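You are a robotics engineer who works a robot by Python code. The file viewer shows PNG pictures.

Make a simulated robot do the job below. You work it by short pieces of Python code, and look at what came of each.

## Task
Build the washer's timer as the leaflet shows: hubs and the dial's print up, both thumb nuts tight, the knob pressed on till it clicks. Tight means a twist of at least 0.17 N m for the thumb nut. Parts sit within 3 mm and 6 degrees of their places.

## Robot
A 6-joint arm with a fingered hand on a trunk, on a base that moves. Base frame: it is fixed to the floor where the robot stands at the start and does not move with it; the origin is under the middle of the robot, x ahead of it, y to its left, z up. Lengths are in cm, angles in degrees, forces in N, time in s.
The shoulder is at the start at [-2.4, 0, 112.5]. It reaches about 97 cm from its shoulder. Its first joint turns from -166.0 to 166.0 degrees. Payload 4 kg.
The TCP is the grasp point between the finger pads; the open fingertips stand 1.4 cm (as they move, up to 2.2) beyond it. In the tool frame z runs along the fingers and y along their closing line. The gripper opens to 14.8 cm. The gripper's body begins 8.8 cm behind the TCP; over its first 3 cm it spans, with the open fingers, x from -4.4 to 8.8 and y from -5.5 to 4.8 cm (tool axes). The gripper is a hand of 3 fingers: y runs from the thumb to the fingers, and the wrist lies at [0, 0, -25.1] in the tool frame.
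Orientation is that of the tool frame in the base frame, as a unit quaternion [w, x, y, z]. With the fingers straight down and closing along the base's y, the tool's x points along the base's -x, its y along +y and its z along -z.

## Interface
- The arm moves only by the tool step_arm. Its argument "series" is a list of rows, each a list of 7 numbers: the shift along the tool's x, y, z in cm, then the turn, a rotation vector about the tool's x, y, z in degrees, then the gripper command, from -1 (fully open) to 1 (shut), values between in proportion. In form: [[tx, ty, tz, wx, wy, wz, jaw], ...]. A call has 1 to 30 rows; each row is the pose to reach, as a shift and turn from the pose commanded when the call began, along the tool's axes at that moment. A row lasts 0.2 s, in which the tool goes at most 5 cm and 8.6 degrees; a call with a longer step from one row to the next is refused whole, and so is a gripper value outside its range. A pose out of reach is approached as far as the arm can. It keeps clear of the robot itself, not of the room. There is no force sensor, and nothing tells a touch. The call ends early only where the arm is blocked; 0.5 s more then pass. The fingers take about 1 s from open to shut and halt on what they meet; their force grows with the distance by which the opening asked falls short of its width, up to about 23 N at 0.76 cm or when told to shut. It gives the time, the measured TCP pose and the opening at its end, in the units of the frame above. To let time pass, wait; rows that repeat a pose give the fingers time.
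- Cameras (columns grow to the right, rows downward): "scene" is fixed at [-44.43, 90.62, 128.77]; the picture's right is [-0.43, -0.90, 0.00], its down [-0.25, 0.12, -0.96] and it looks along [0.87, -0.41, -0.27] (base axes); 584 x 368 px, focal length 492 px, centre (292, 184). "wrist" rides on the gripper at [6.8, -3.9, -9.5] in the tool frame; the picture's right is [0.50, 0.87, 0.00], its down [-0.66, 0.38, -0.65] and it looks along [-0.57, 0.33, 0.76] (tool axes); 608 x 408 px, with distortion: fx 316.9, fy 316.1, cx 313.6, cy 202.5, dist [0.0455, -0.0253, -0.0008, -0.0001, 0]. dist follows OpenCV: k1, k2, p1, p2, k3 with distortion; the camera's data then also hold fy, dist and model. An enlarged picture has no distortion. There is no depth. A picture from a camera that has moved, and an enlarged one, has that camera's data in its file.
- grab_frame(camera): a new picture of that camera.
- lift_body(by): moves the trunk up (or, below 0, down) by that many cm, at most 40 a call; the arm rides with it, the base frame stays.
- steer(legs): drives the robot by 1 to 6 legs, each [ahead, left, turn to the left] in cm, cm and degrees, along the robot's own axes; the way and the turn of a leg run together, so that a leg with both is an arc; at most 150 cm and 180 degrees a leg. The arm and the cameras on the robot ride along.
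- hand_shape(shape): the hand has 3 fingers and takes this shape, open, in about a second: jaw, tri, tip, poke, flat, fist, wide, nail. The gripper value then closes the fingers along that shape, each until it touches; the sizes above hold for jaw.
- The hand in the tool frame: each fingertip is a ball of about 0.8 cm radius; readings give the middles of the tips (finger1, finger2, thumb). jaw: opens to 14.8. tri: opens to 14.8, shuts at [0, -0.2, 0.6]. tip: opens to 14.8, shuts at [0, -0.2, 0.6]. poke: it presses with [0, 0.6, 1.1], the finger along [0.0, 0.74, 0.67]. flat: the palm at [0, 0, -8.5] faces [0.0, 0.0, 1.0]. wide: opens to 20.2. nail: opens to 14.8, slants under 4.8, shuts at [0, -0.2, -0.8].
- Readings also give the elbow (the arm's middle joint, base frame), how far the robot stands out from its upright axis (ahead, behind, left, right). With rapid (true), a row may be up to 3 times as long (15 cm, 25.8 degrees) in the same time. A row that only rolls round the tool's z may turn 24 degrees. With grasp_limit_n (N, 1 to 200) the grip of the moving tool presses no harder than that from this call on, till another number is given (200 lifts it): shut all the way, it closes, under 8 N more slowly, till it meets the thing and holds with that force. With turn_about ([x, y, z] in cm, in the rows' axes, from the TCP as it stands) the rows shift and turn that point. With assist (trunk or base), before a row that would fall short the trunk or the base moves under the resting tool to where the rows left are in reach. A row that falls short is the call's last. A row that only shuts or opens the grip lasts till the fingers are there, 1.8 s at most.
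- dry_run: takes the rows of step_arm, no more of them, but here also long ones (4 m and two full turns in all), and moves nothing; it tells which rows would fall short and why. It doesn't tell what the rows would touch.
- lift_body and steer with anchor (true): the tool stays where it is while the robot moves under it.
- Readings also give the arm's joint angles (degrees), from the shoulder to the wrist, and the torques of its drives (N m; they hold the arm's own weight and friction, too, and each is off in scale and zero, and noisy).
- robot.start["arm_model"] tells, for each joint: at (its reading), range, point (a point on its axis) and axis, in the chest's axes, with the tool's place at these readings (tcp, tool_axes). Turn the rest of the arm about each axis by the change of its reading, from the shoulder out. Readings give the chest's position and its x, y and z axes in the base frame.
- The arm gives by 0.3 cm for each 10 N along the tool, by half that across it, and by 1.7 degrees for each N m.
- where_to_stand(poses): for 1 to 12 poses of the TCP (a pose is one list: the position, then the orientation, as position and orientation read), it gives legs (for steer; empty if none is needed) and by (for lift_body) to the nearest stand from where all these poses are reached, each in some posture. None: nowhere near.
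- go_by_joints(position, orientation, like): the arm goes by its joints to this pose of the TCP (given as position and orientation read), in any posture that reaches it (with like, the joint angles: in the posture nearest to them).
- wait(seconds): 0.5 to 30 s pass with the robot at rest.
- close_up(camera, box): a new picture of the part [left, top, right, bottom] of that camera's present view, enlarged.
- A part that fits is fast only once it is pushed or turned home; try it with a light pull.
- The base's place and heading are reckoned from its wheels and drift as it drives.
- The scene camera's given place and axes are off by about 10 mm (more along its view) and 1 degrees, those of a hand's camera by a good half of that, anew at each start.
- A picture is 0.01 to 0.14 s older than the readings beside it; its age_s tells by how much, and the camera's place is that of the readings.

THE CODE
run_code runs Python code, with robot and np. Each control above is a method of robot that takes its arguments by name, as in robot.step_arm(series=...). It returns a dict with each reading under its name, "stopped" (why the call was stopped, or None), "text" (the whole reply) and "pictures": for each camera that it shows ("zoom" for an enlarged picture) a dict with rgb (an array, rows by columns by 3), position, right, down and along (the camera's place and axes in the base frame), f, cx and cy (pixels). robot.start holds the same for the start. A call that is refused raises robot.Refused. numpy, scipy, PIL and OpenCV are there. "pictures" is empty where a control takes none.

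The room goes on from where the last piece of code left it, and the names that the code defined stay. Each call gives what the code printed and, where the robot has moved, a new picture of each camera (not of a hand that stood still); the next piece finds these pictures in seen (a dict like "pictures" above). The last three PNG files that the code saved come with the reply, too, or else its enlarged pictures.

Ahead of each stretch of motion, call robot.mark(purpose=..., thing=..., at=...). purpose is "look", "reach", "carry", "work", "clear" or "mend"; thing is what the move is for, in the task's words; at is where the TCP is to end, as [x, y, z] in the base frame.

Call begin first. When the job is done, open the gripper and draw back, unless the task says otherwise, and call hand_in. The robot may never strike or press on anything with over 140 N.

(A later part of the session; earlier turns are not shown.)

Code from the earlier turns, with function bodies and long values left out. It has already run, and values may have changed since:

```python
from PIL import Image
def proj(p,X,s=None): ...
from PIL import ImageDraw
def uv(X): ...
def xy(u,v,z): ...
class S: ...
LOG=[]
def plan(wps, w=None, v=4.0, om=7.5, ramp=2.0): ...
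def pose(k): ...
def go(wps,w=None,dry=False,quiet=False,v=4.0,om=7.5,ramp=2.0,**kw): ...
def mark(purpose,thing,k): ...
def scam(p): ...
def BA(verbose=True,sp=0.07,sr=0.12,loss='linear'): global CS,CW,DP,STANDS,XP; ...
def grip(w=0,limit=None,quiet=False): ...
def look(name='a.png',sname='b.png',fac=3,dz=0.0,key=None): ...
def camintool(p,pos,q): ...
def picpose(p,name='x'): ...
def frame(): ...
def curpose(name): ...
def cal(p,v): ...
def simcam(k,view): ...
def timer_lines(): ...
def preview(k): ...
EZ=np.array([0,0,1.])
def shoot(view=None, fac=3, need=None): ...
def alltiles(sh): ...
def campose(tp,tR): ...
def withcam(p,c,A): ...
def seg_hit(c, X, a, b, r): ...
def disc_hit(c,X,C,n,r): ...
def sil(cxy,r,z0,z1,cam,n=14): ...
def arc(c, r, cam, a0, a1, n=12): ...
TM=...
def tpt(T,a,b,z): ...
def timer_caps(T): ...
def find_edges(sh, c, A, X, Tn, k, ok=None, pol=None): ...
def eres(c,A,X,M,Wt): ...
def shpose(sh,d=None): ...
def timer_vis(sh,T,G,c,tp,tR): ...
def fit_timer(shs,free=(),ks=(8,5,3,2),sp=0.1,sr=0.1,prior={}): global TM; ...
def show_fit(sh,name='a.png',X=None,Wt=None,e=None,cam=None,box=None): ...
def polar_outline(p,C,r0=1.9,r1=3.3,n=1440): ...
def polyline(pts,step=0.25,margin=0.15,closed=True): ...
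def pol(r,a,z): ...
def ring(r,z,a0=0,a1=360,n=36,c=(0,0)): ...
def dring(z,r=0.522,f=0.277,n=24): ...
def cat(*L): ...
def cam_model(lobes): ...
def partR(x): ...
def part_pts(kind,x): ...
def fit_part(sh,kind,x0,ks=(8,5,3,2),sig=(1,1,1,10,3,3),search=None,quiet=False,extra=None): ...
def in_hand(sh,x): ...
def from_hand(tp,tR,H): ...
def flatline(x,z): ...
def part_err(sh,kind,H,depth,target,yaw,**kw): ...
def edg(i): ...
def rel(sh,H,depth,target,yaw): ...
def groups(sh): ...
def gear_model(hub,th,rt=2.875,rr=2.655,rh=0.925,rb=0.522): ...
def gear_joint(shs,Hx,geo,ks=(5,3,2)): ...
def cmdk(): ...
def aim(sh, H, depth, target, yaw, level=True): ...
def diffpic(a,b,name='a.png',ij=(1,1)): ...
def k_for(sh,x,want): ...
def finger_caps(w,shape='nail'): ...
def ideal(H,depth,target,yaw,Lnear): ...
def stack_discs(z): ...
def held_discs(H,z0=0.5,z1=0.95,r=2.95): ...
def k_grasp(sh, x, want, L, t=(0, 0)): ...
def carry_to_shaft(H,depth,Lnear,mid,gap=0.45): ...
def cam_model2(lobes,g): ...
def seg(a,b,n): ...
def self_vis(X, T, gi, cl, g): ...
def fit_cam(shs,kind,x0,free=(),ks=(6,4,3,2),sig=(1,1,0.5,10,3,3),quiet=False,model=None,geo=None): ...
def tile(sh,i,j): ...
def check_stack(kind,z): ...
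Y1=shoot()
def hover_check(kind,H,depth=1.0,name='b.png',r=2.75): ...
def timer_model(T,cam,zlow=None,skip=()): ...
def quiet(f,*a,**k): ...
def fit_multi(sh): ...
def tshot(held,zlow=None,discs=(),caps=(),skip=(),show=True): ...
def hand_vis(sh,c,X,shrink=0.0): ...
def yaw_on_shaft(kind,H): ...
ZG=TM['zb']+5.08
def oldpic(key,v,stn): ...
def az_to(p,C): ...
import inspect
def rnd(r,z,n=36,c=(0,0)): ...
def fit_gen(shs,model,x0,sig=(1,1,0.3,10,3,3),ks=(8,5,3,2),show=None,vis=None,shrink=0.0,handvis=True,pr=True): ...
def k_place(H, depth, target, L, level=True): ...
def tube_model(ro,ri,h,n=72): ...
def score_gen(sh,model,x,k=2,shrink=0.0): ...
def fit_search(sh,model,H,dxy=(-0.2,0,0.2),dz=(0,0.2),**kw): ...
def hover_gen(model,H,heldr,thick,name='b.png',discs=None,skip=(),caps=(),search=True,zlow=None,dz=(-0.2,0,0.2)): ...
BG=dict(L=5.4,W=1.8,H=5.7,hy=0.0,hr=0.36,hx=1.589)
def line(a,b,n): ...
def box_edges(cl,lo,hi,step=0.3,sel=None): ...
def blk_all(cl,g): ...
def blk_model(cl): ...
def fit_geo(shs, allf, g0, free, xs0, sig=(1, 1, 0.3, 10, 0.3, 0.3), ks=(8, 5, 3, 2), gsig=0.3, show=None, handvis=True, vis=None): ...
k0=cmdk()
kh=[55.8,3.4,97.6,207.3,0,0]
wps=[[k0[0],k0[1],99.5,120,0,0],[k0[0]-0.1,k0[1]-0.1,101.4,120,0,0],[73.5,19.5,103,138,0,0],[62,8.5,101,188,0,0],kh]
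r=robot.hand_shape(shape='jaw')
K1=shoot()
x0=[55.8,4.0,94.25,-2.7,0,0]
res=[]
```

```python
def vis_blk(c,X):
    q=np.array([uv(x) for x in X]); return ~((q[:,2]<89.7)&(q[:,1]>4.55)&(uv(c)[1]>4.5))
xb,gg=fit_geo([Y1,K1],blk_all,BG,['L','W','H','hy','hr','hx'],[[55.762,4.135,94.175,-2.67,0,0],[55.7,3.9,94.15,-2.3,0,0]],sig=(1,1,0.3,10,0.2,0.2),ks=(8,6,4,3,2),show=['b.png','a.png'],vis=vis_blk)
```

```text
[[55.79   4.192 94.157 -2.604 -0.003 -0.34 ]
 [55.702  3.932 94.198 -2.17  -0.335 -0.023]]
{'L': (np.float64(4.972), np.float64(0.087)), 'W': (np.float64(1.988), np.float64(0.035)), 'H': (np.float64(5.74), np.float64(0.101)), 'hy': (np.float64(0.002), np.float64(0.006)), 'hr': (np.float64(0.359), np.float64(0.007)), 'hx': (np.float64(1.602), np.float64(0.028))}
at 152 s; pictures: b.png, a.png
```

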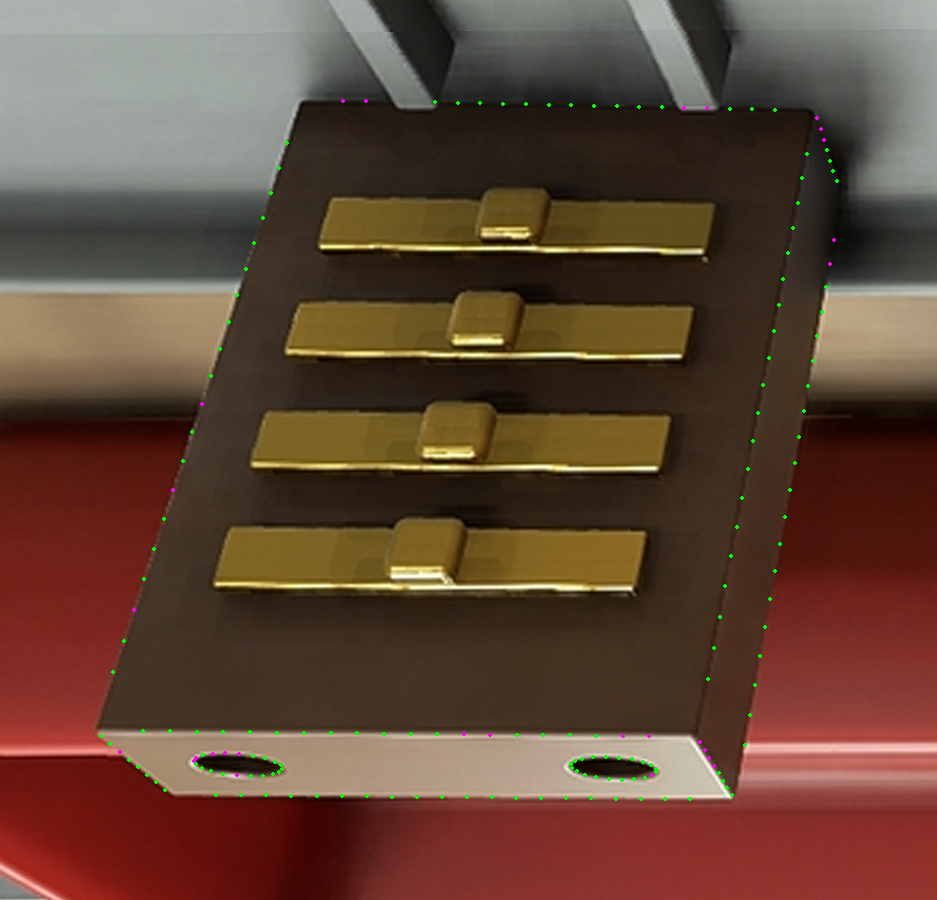

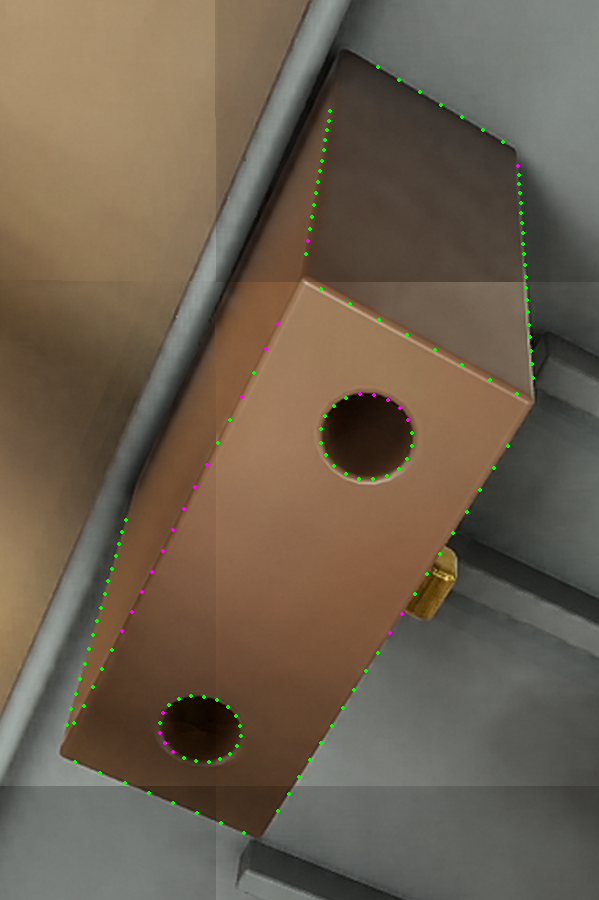

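```python
BG.update(L=4.93,W=1.972,H=5.69,hr=0.356,hx=1.589,hy=0)
xk=fit_gen(K1,blk_model,xb[1],sig=(1,1,0.3,5,0.2,0.2),ks=(3,2),vis=vis_blk)
Lg=270+xk[3]-60
kg=k_grasp(K1,xk,[-0.03,-0.6,-0.05],Lg); print(kg,cmdk())
mark('reach','contact block',kg)
r=go([kg],w=4.3,v=0.8)
K2=shoot(); alltiles(K2)
x2=fit_gen(K2,blk_model,xk,sig=(1,1,0.3,5,0.2,0.2),ks=(8,6,4,3,2),vis=vis_blk,show='a.png'); H=in_hand(K2,x2); print(H[0],H[1].as_rotvec(degrees=True),H[1].apply([1,0,0]))
```

```text
x [55.764  3.949 94.306 -2.163 -0.348 -0.003] sd [0.008 0.004 0.015 0.063 0.076 0.08 ] n 155 / 184 med|e| 0.20
[ 55.845   3.409  94.272 207.837   0.      0.   ] [ 55.8   3.4  97.6 207.3   0.    0. ]
t 153.4 uvz [56.05   3.448 94.22 ] L 207.82 tilt [0.023 0.112] err [ 0.205  0.039 -0.052] w 5.98 stop None
  tips [[2.94, 1.66, 0.55], [-2.79, 1.62, 0.62], [-0.03, -4.35, 0.63]] j [96.9, 49.6, 0.0, 73.2, 8.7, 58.6, -99.6] tq [2.76, -24.89, -0.85, -6.39, 0.05, 0.04, -0.06] trunk [-27.5, 4.2]
x [55.792  4.018 94.331 -2.    -0.34   0.037] sd [0.007 0.004 0.01  0.059 0.066 0.07 ] n 157 / 184 med|e| 0.21
[-0.104 -0.528 -0.013] [179.946  -0.172  -0.269] [ 1.    -0.002 -0.003]
at 154 s; pictures: scene, wrist, a.png
```

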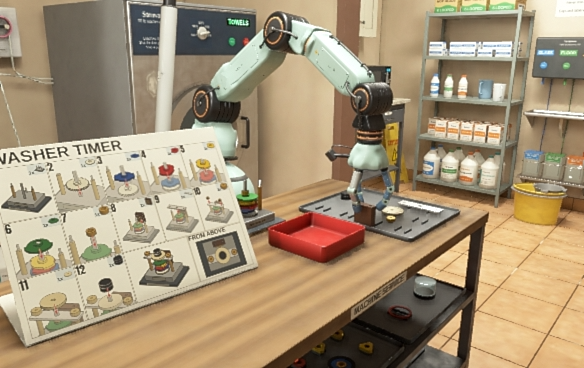

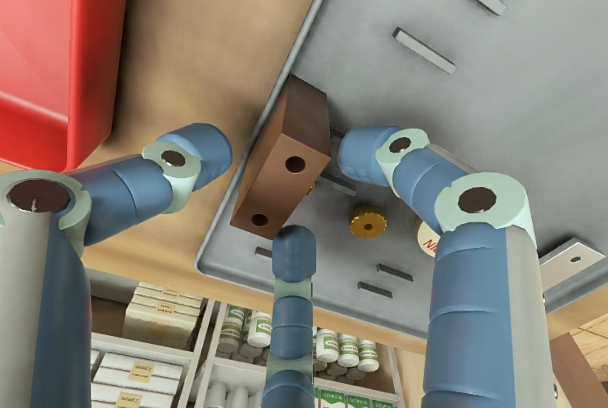

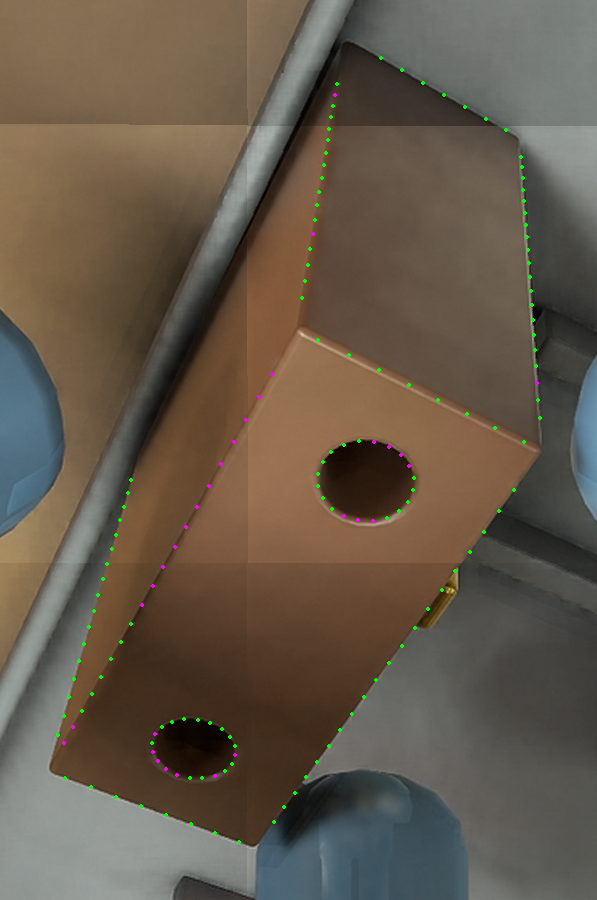

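```python
r=robot.grab_frame(camera='wrist'); print(r.get('text'))
Image.fromarray(r['pictures']['wrist']['rgb']).resize((1216,816)).save('a.png')
for l in LOG:
    rr=l[2]
    if rr.get('shape')=='jaw': print(rr['time_s'],rr['gripper_width'],rr['fingertips'])
```

```text
taken
47.8 5.97 [[3.22, 1.81, 0.59], [-3.19, 1.83, 0.59], [0.04, -3.85, 0.58]]
49.0 5.98 [[3.28, 1.86, 0.59], [-3.33, 1.97, 0.53], [0.04, -3.85, 0.58]]
50.3 4.57 [[2.61, 1.62, 0.47], [-2.61, 1.51, 0.48], [0.03, -2.9, 0.56]]
53.7 3.92 [[2.23, 1.37, 0.51], [-2.15, 1.24, 0.48], [-0.01, -2.52, 0.51]]
54.8 3.88 [[2.23, 1.37, 0.51], [-2.15, 1.24, 0.48], [-0.04, -2.64, 0.51]]
55.8 3.88 [[2.23, 1.37, 0.51], [-2.15, 1.24, 0.48], [-0.04, -2.64, 0.51]]
58.3 3.84 [[2.14, 1.27, 0.48], [-2.15, 1.24, 0.48], [-0.04, -2.48, 0.51]]
59.2 4.96 [[2.84, 1.62, 0.62], [-2.89, 1.52, 0.6], [-0.06, -3.33, 0.65]]
60.6 4.93 [[2.84, 1.62, 0.62], [-2.89, 1.52, 0.6], [-0.06, -3.33, 0.65]]
63.4 5.97 [[3.28, 1.88, 0.62], [-3.16, 1.85, 0.56], [0.0, -3.8, 0.6]]
64.5 5.97 [[3.28, 1.88, 0.62], [-3.16, 1.85, 0.56], [0.0, -3.8, 0.6]]
66.0 3.04 [[1.71, 0.95, 0.35], [-1.63, 0.93, 0.38], [-0.01, -1.77, 0.36]]
67.6 5.92 [[3.16, 1.95, 0.64], [-3.26, 1.76, 0.6], [0.0, -3.8, 0.58]]
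153.4 5.98 [[2.94, 1.66, 0.55], [-2.79, 1.62, 0.62], [-0.03, -4.35, 0.63]]
at 154 s; pictures: a.png
```

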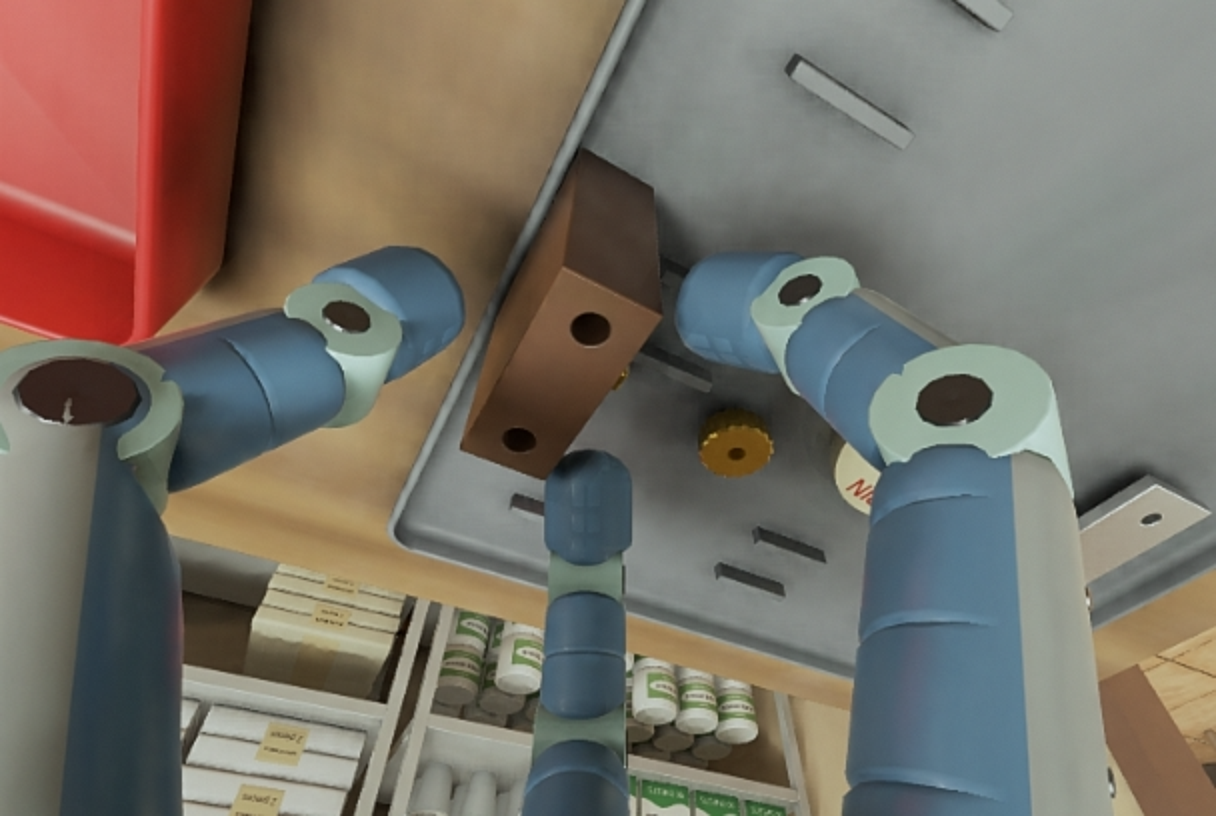

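```python
K2=shoot(); alltiles(K2)
tp,tR=shpose(K2); c,A=campose(tp,tR); cam=withcam(K2['view'],c,A)
im=Image.fromarray(K2['view']['rgb']).resize((1824,1224),Image.BICUBIC); d=ImageDraw.Draw(im)
for rr,col in[(2.95,'red'),(3.3,'yellow'),(4.35,'cyan')]:
    for az in(30,150,270):
        X=tp+tR.apply([rr*np.cos(np.radians(az))-0.02,rr*np.sin(np.radians(az))-0.03,0.57]); q=proj(cam,X[None])[0]; R_=316.5*0.8/np.linalg.norm(X-c)
        d.ellipse([(q[0]-R_+.5)*3,(q[1]-R_+.5)*3,(q[0]+R_+.5)*3,(q[1]+R_+.5)*3],outline=col)
im.crop((350,300,1400,950)).save('a.png')
```

```text
at 154 s; pictures: a.png
```

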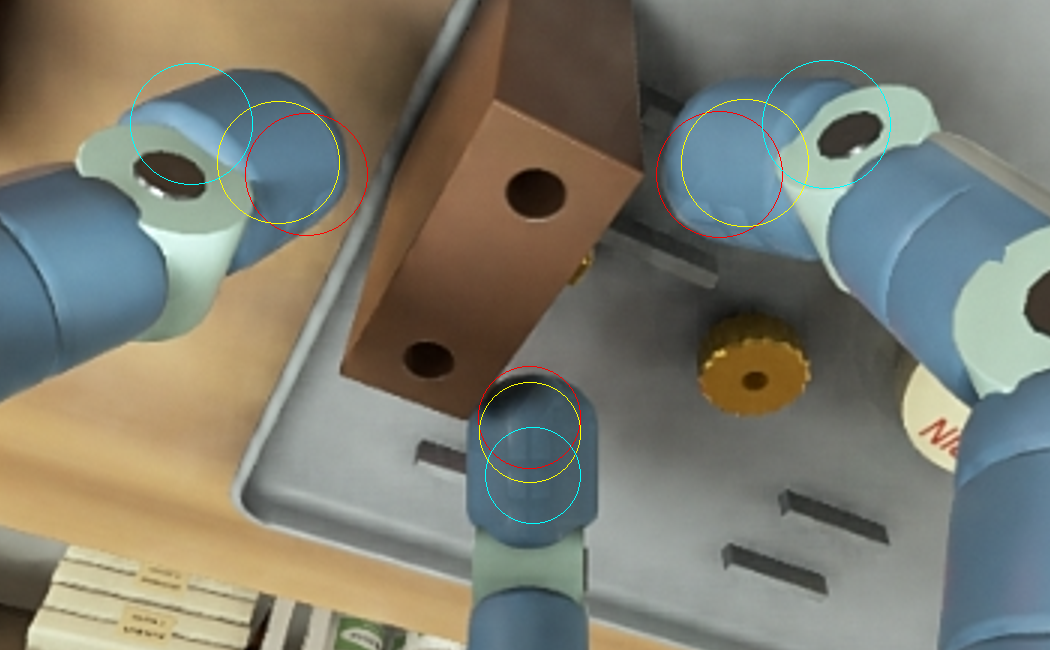

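```python
r=grip(0,limit=7)
K3=shoot(); alltiles(K3)
x3=fit_gen(K3,blk_model,x2,sig=(1,1,0.5,10,5,5),ks=(12,8,6,4,3,2),vis=vis_blk,show='a.png'); HK=in_hand(K3,x3); print(HK[0],HK[1].apply([1,0,0]),np.degrees(HK[1].apply(EZ)[:2]),score_gen(K3,blk_model,x3))
```

```text
t 155.0 uvz [55.804  3.392 94.29 ] L 207.82 tilt [-0.089  0.135] err [-0.042 -0.017  0.018] w 2.58 stop None
  tips [[1.63, 0.97, 0.63], [-1.64, 1.02, 0.63], [0.03, -2.48, 0.68]] j [96.8, 49.6, 0.0, 73.1, 8.8, 58.5, -99.6] tq [3.36, -24.2, -0.79, -4.7, -0.16, 0.18, -0.16] trunk [-27.5, 4.2]
x [55.901  4.186 94.198 -0.744 -0.358  1.347] sd [0.007 0.003 0.01  0.071 0.074 0.094] n 139 / 184 med|e| 0.21
[ 0.021 -0.764  0.035] [ 1.    -0.026 -0.004] [-0.286 -1.37 ] (np.float64(0.7012195121951219), np.int64(164))
at 155 s; pictures: scene, wrist, a.png
```

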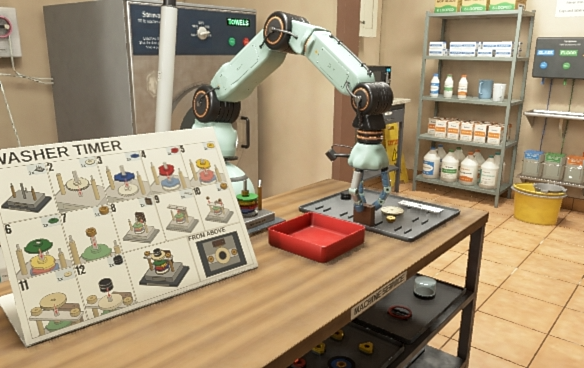

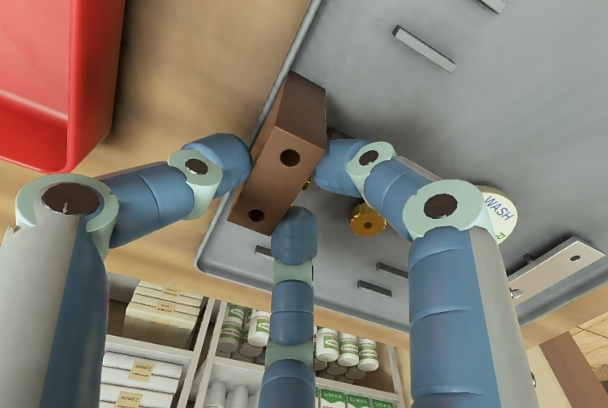

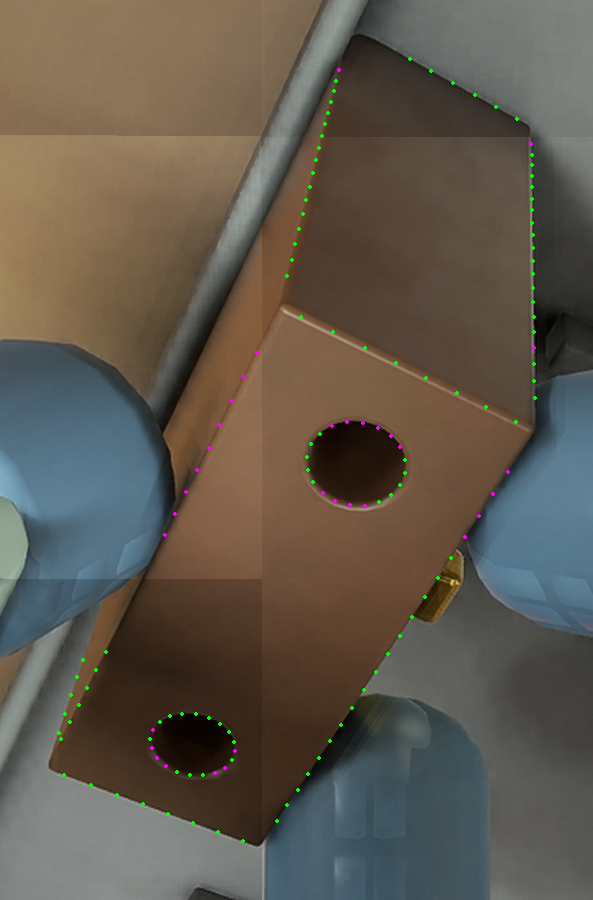

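```python
def draw_model(sh,x,segs,name,box=None,sc=6,col='red'):
    c,A=campose(*shpose(sh)); Xs=[]
    for a,b in segs: Xs.append(partR(x).apply(line(a,b,12)[0])+xy(*x[:3]))
    X=np.vstack(Xs); show_fit(sh,name,X,np.ones((len(X),3)),np.zeros(len(X)),(c,A))
def boxsegs(lo,hi):
    out=[]
    for ax in range(3):
        o=[i for i in range(3) if i!=ax]
        for s0 in(0,1):
            for s1 in(0,1):
                a=np.array(lo,float);b=a.copy(); b[ax]=hi[ax]
                for i,s in zip(o,(s0,s1)): a[i]=b[i]=hi[i] if s else lo[i]
                out.append((a,b))
    return out
w=BG['W']/2
sg=boxsegs([-0.3,-w-0.55,-1.68],[0.3,-w-0.2,-1.2])+boxsegs([-1.8,-w-0.2,-1.68],[1.8,-w-0.05,-1.2])
xy1=fit_gen(Y1,blk_model,xb[0],sig=(1,1,0.3,5,0.2,0.2),ks=(3,2))
draw_model(Y1,xy1,sg,'a.png'); draw_model(K1,xk,sg,'b.png')
```

```text
x [55.711  3.973 94.211 -2.591 -0.005 -0.372] sd [0.01  0.03  0.008 0.237 0.088 0.152] n 181 / 184 med|e| 0.23
Traceback (most recent call last):
  File "code116", line 19, in <module>
    draw_model(Y1,xy1,sg,'a.png'); draw_model(K1,xk,sg,'b.png')
    ~~~~~~~~~~^^^^^^^^^^^^^^^^^^^
  File "code116", line 5, in draw_model
    X=np.vstack(Xs); show_fit(sh,name,X,np.ones((len(X),3)),np.zeros(len(X)),(c,A))
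                     ~~~~~~~~^^^^^^^^^^^^^^^^^^^^^^^^^^^^^^^^^^^^^^^^^^^^^^^^^^^^^^
  File "code37", line 158, in show_fit
    if box is None: lo=np.maximum(q[m].min(0)-12,0); hi=np.minimum(q[m].max(0)+12,[608,408])
                                  ~^^^
IndexError: boolean index did not match indexed array along axis 1; size of axis is 2 but size of corresponding boolean axis is 3
at 155 s; pictures: none, as the robot has not moved
```

```python
def draw_model(sh,x,segs,name,box=None):
    c,A=campose(*shpose(sh)); Xs=[]
    for a,b in segs: Xs.append(partR(x).apply(line(a,b,7)[0])+xy(*x[:3]))
    X=np.vstack(Xs); show_fit(sh,name,X,np.ones(len(X)),np.zeros(len(X)),(c,A),box)
draw_model(Y1,xy1,sg,'a.png'); draw_model(K1,xk,sg,'b.png')
```

```text
at 155 s; pictures: a.png, b.png
```

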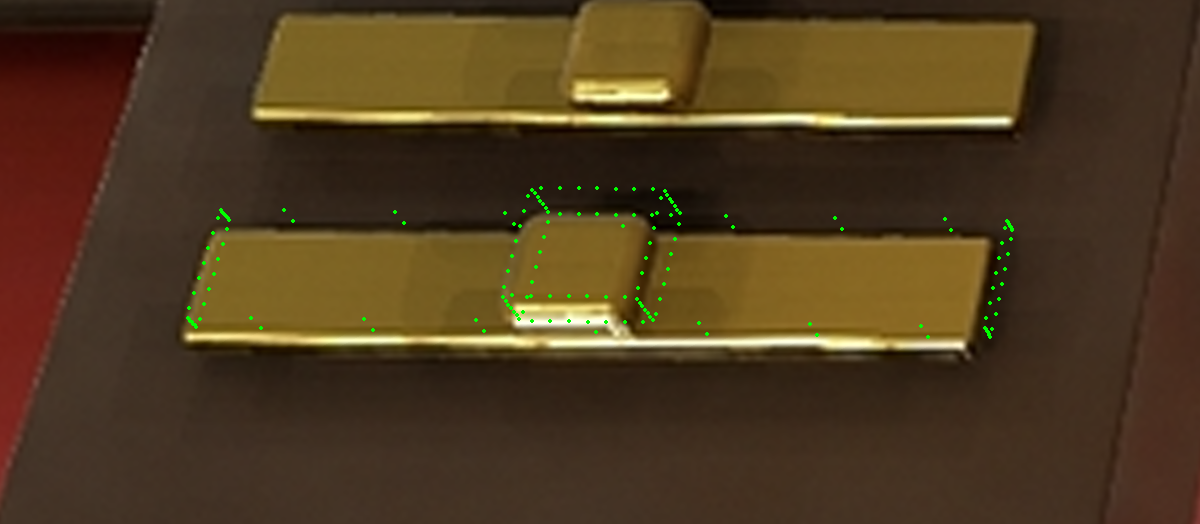

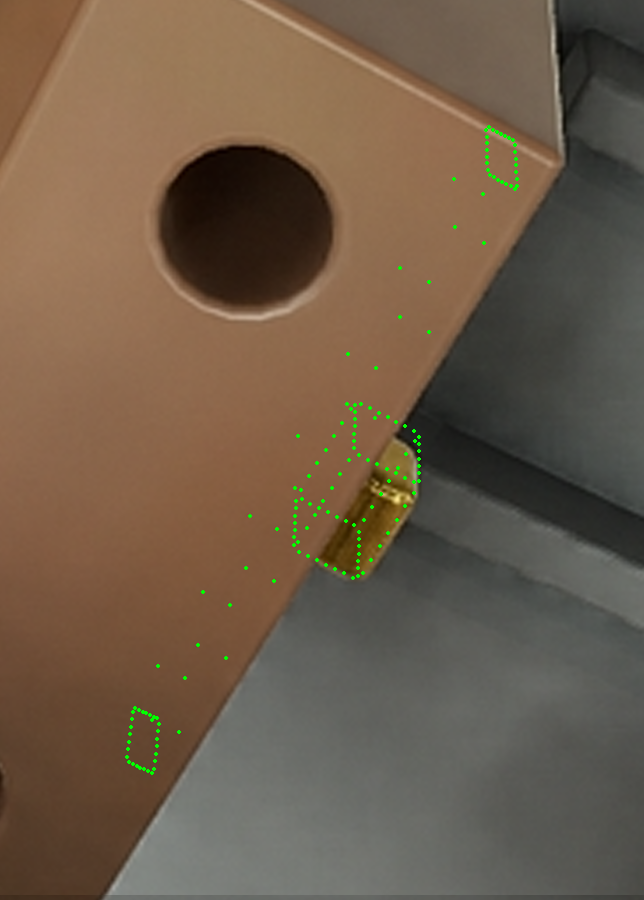

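```python
PB=uv(tpt(TM,TM['pu'],0,94.5)); YB=TM['tau']-90; print(PB)
kB=ideal(HK,BG['H'],PB+[0,0,0.6],YB,120); print(kB)
k0=cmdk()
wps=[[k0[0],k0[1]-0.1,k0[2]+1.8,k0[3],0,0],[58,3.5,100.3,200,0,0],[70,8,102.8,165,0,0],[81,17.5,103,128,kB[4],kB[5]],[kB[0]+0.8,kB[1]-0.6,102.2,kB[3],kB[4],kB[5]],kB]
ps=plan(wps) if False else None
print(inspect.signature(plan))
go(wps,dry=True)
```

```text
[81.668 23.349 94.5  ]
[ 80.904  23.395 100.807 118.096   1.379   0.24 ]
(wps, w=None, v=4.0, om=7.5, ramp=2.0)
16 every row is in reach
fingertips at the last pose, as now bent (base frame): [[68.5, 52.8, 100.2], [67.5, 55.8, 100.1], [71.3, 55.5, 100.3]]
at 155 s; pictures: scene, wrist
```

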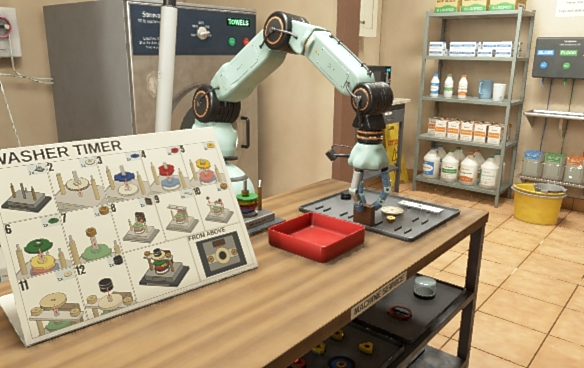

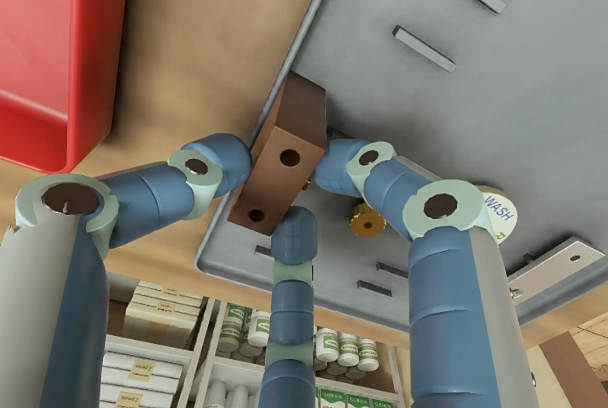

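```python
wps=[[k0[0],k0[1]-0.1,k0[2]+1.8,k0[3],0,0],[58,3.3,100.3,200,0,0],[71,6.5,102.6,165,0,0],[81.5,15.5,103,128,kB[4],kB[5]],[kB[0]+0.9,kB[1]-0.9,102.3,kB[3],kB[4],kB[5]],kB]
out=plan(wps); print(type(out),len(out)); 
ps=out[0]
corn=np.array([[sx*2.47,y,z] for sx in np.linspace(-1,1,9) for y in(-1.55,1) for z in(-5.69,-3,0)])
for p_ in ps:
    tp,tR=p_ if isinstance(p_,tuple) else pose(p_)
    Q=np.array([uv(q) for q in tp+tR.apply(HK[0]+HK[1].apply(corn))])
    dpost=min([np.hypot(q[0]-77.06,q[1]-18.62)-0.54 for q in Q if q[2]<99.9]+[99])
    print(np.round(uv(tp),1),'foot %.1f'%Q[:,2].min(),'vmax %.1f'%Q[:,1].max(),'post %.1f'%dpost)
```

```text
<class 'tuple'> 2
[55.8  3.3 95.2] foot 89.5 vmax 5.1 post 22.5
[56.4  3.3 98.1] foot 92.3 vmax 5.2 post 22.1
[ 58.4   3.3 100.5] foot 94.7 vmax 5.5 post 20.7
[ 61.    3.6 101.3] foot 95.6 vmax 6.0 post 18.8
[ 63.8   4.2 101.9] foot 96.1 vmax 6.8 post 16.7
[ 66.7   5.  102.3] foot 96.5 vmax 7.8 post 14.8
[ 69.5   5.9 102.5] foot 96.7 vmax 8.8 post 12.4
[ 72.    6.9 102.7] foot 96.9 vmax 9.9 post 9.8
[ 74.5   8.1 102.8] foot 97.0 vmax 11.1 post 7.5
[ 77.    9.6 102.9] foot 97.1 vmax 12.6 post 5.6
[ 79.3  11.4 102.9] foot 97.2 vmax 14.3 post 4.7
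[ 81.   13.7 103. ] foot 97.3 vmax 16.5 post 3.3
[ 81.6  16.7 103. ] foot 97.3 vmax 19.4 post 3.0
[ 81.8  20.6 102.7] foot 97.0 vmax 23.1 post 3.4
[ 81.4  23.1 101.6] foot 95.9 vmax 25.5 post 3.5
[ 80.9  23.4 100.8] foot 95.1 vmax 25.8 post 3.3
at 155 s; pictures: none, as the robot has not moved
```

```python
mark('carry','contact block',kB)
r=go(wps)
def blk_caps(H):
    tp,tR=S.p,S.R; out=[]
    for xx in(-1.6,-0.55,0.55,1.6):
        out.append((tp+tR.apply(H[0]+H[1].apply([xx,0,-0.7])),tp+tR.apply(H[0]+H[1].apply([xx,0,-5.0])),1.4))
    return out
def blk_check(H,skip=(),vis=None):
    sh=tshot([],ZG+0.9,stack_discs(ZG),blk_caps(H),skip)
    sig=(1,1,0.5,10,5,5)
    x=fit_gen(sh,blk_model,from_hand(*shpose(sh),H),sig=sig,ks=(10,6,4,3,2),show='b.png',vis=vis); H2=in_hand(sh,x)
    print('score %.2f'%score_gen(sh,blk_model,x)[0],'in hand',np.round(H2[0],3),np.round(H2[1].apply([1,0,0]),3),np.round(np.degrees(H2[1].apply(EZ)[:2]),2))
    rel(sh,H2,BG['H'],PB,YB)
    return sh,H2
K4,HK=blk_check(HK)
```

```text
t 158.6 uvz [ 81.092  23.409 100.9  ] L 117.98 tilt [1.494 0.029] err [0.188 0.014 0.093] w 2.45 stop None
  tips [[0.99, 0.86, 0.39], [-1.57, 0.95, 0.49], [0.02, -2.27, 0.62]] j [127.2, 26.3, 0.0, 109.5, 6.6, 50.2, -40.1] tq [1.39, -17.81, -0.99, -5.21, 0.06, 0.06, -0.1] trunk [-27.5, 4.2]
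d [-0.15   0.078  0.018  0.045  0.002  0.123] sd [0.004 0.003 0.005] med 0.17 n 169 in 142
x [ 81.691  23.374 100.897 -86.847  -2.477   0.308] sd [0.003 0.007 0.011 0.058 0.051 0.072] n 158 / 184 med|e| 0.28
score 0.71 in hand [ 0.179 -0.748 -0.018] [ 0.996 -0.089 -0.007] [-0.32  0.87]
foot-target [ 0.269 -0.005  0.712] yaw err 3.54 lean [-2.477  0.308] | tcp-cmd [0.046 0.184 0.052] L-cmd -0.04 tool tilt [1.613 0.037]
at 159 s; pictures: scene, wrist, a.png, b.png
```

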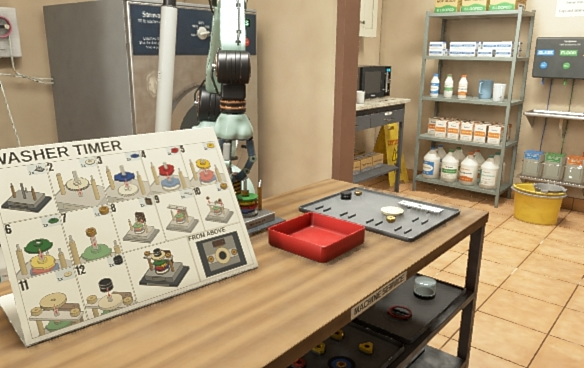

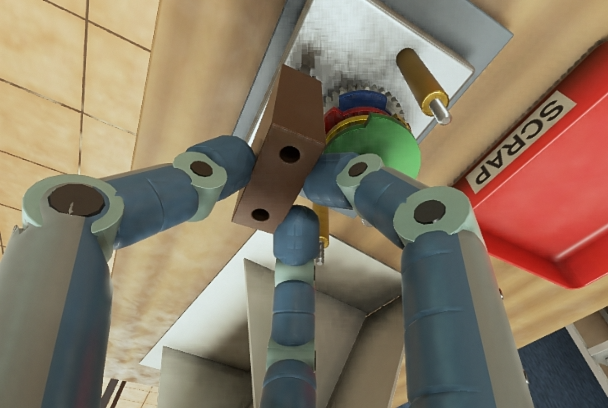

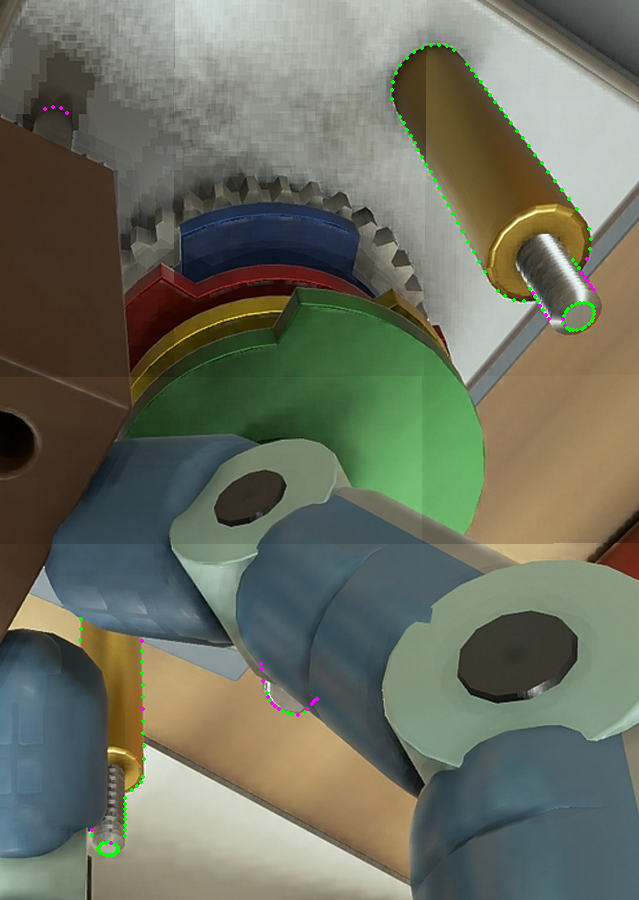

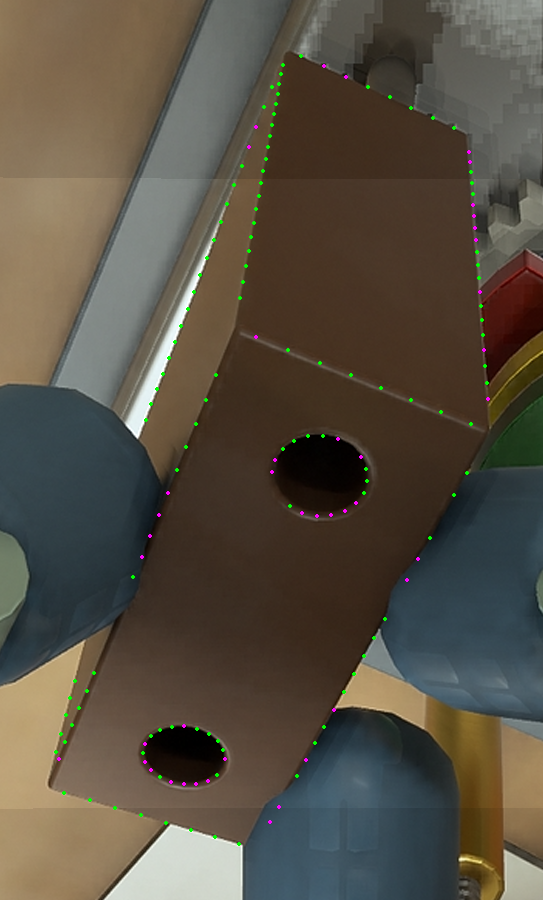

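```python
k=aim(K4,HK,BG['H'],PB+[0,0,0.25],YB); print(k,cmdk())
r=go([k],v=0.3,om=2.0)
K5,HK=blk_check(HK)
```

```text
[ 80.894  23.415 100.383 114.54   -1.061   0.615] [ 80.904  23.395 100.807 118.096   1.379   0.24 ]
t 160.1 uvz [ 81.034  23.367 100.31 ] L 114.45 tilt [-0.849  0.282] err [ 0.14  -0.048 -0.073] w 2.49 stop None
  tips [[1.03, 0.93, 0.52], [-1.57, 0.95, 0.49], [0.02, -2.27, 0.62]] j [127.7, 25.6, 0.0, 111.7, 8.6, 46.8, -38.5] tq [1.45, -16.57, -1.06, -5.67, 0.15, 0.0, -0.13] trunk [-27.5, 4.2]
d [-0.1    0.025 -0.027  0.106 -0.068  0.083] sd [0.003 0.002 0.005] med 0.19 n 175 in 145
x [ 81.595  23.263 100.378 -90.342  -1.111  -0.456] sd [0.004 0.011 0.012 0.06  0.049 0.103] n 154 / 184 med|e| 0.23
score 0.62 in hand [ 0.174 -0.736 -0.006] [ 0.996 -0.09   0.002] [0.27 1.92]
foot-target [ 0.038 -0.04   0.189] yaw err 0.06 lean [-1.111 -0.455] | tcp-cmd [-0.015  0.092  0.001] L-cmd -0.04 tool tilt [-0.823  0.368]
at 160 s; pictures: scene, wrist, a.png, b.png
```

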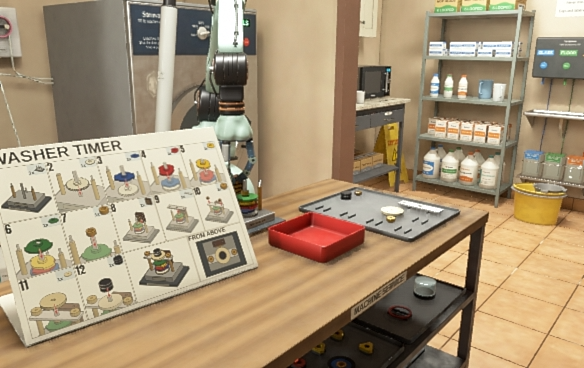

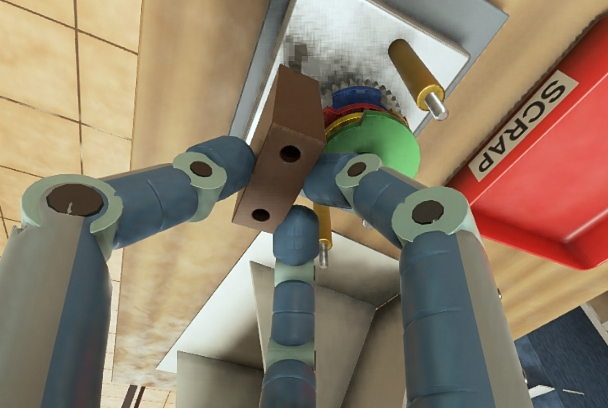

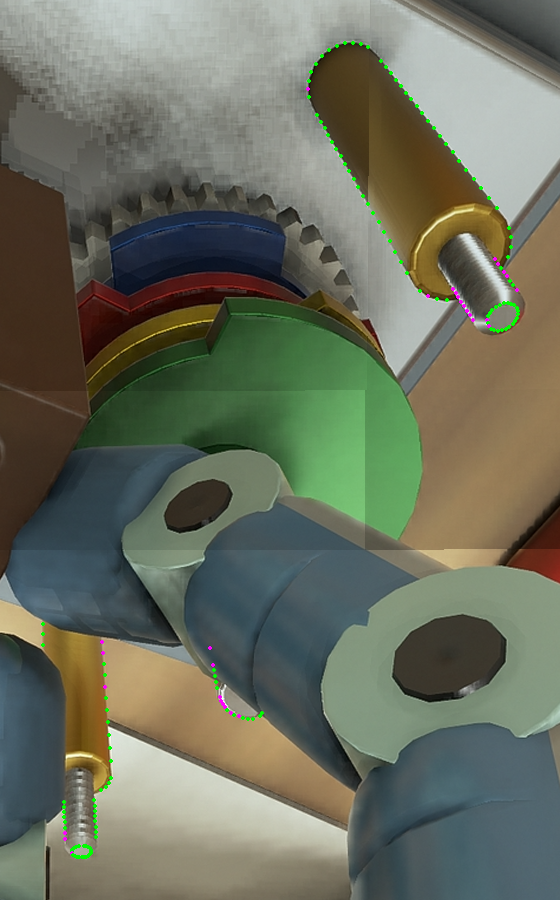

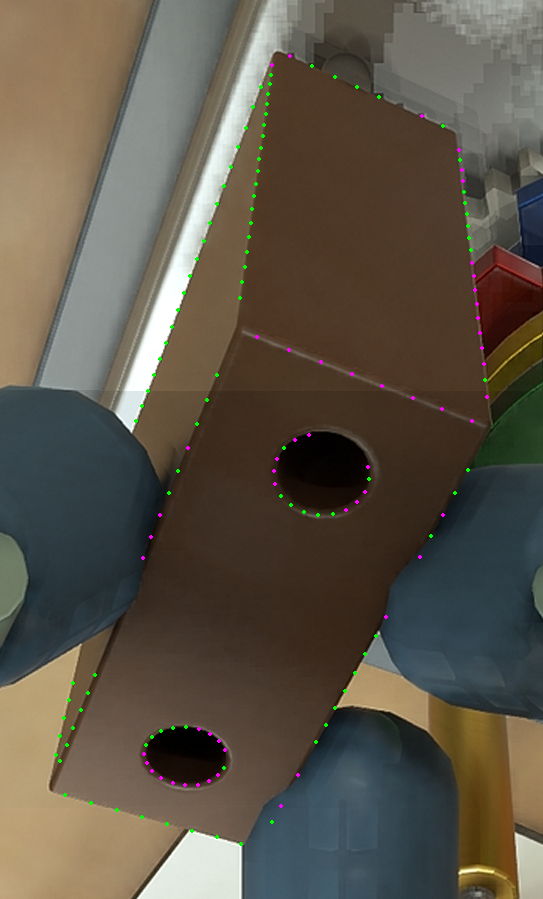

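```python
k=aim(K5,HK,BG['H'],PB+[0,0,-0.55],YB,level=False); print(k,cmdk())
r=go([k],v=0.25,om=2.0)
K6,HK=blk_check(HK)
```

```text
[ 80.856  23.456  99.644 114.489  -1.061   0.617] [ 80.894  23.415 100.383 114.54   -1.061   0.615]
t 161.3 uvz [81.087 23.422 99.82 ] L 114.54 tilt [-0.85   0.282] err [ 0.23  -0.034  0.176] w 2.5 stop None
  tips [[1.03, 0.93, 0.52], [-1.57, 0.95, 0.49], [0.02, -2.27, 0.62]] j [127.6, 26.3, 0.0, 112.0, 8.8, 45.8, -38.6] tq [1.68, -17.63, -0.93, -5.5, 0.1, 0.02, -0.14] trunk [-27.5, 4.2]
d [-0.001 -0.092  0.108  0.083 -0.091  0.045] sd [0.003 0.002 0.004] med 0.21 n 190 in 148
x [ 81.558  23.255  99.692 -90.312  -1.182  -0.634] sd [0.003 0.008 0.011 0.058 0.047 0.074] n 158 / 184 med|e| 0.24
score 0.68 in hand [ 0.194 -0.741 -0.017] [ 0.996 -0.09   0.005] [0.48 1.91]
foot-target [ 0.008 -0.03  -0.497] yaw err 0.09 lean [-1.182 -0.634] | tcp-cmd [-0.018  0.063  0.042] L-cmd 0.05 tool tilt [-0.77   0.335]
at 161 s; pictures: scene, wrist, a.png, b.png
```

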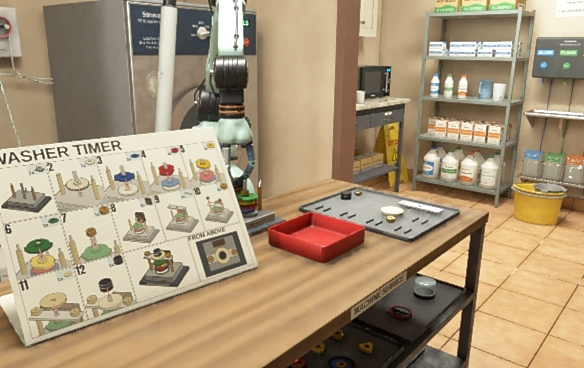

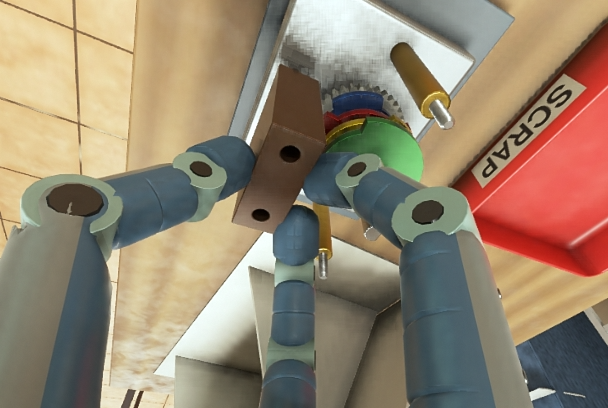

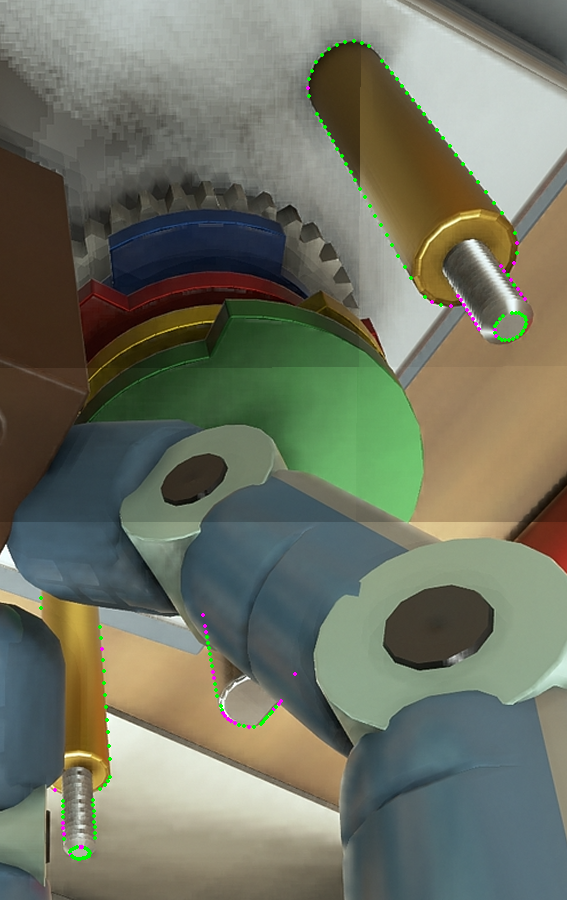

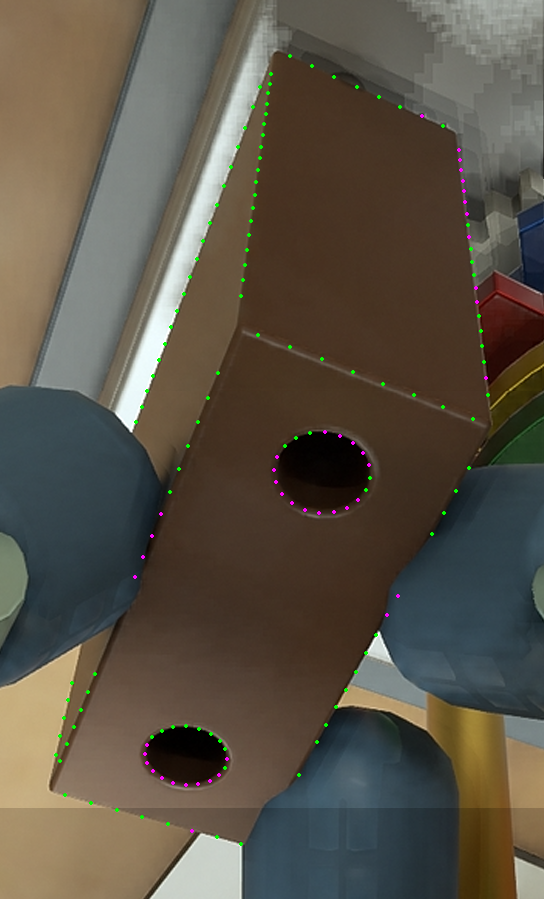

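```python
k=aim(K6,HK,BG['H'],[PB[0],PB[1],TM['zb']+0.02],YB); print(k,cmdk())
k0=cmdk(); km=k.copy(); km[2]=k0[2]-1.0
r=go([km,k],v=0.45,om=2.0)
K7,HK=blk_check(HK); print('foot above base',from_hand(*shpose(K7),HK)[2]-BG['H']-TM['zb'])
```

```text
[ 80.966  23.551  97.45  114.395  -2.243  -0.014] [ 80.856  23.456  99.644 114.489  -1.061   0.617]
t 163.0 uvz [81.145 23.603 97.48 ] L 114.29 tilt [-2.027  0.228] err [0.178 0.053 0.03 ] w 2.55 stop None
  tips [[1.17, 0.82, 0.37], [-1.42, 0.95, 0.54], [0.0, -2.42, 0.58]] j [128.0, 28.2, 0.0, 113.7, 10.8, 41.7, -40.8] tq [2.21, -17.56, -0.86, -4.91, 0.07, 0.15, -0.16] trunk [-27.5, 4.2]
d [-0.063 -0.014 -0.014  0.015 -0.049  0.149] sd [0.002 0.001 0.003] med 0.24 n 201 in 157
x [ 81.714  23.405  97.487 -89.693   0.347   0.535] sd [0.003 0.009 0.011 0.059 0.049 0.094] n 151 / 184 med|e| 0.21
score 0.70 in hand [ 0.189 -0.809 -0.009] [ 0.995 -0.101 -0.011] [-0.49  1.61]
foot-target [ 0.012  0.003 -2.702] yaw err 0.70 lean [0.347 0.535] | tcp-cmd [-0.039  0.12   0.055] L-cmd 0.10 tool tilt [-1.898  0.103]
foot above base 0.021653614248648978
at 163 s; pictures: scene, wrist, a.png, b.png
```

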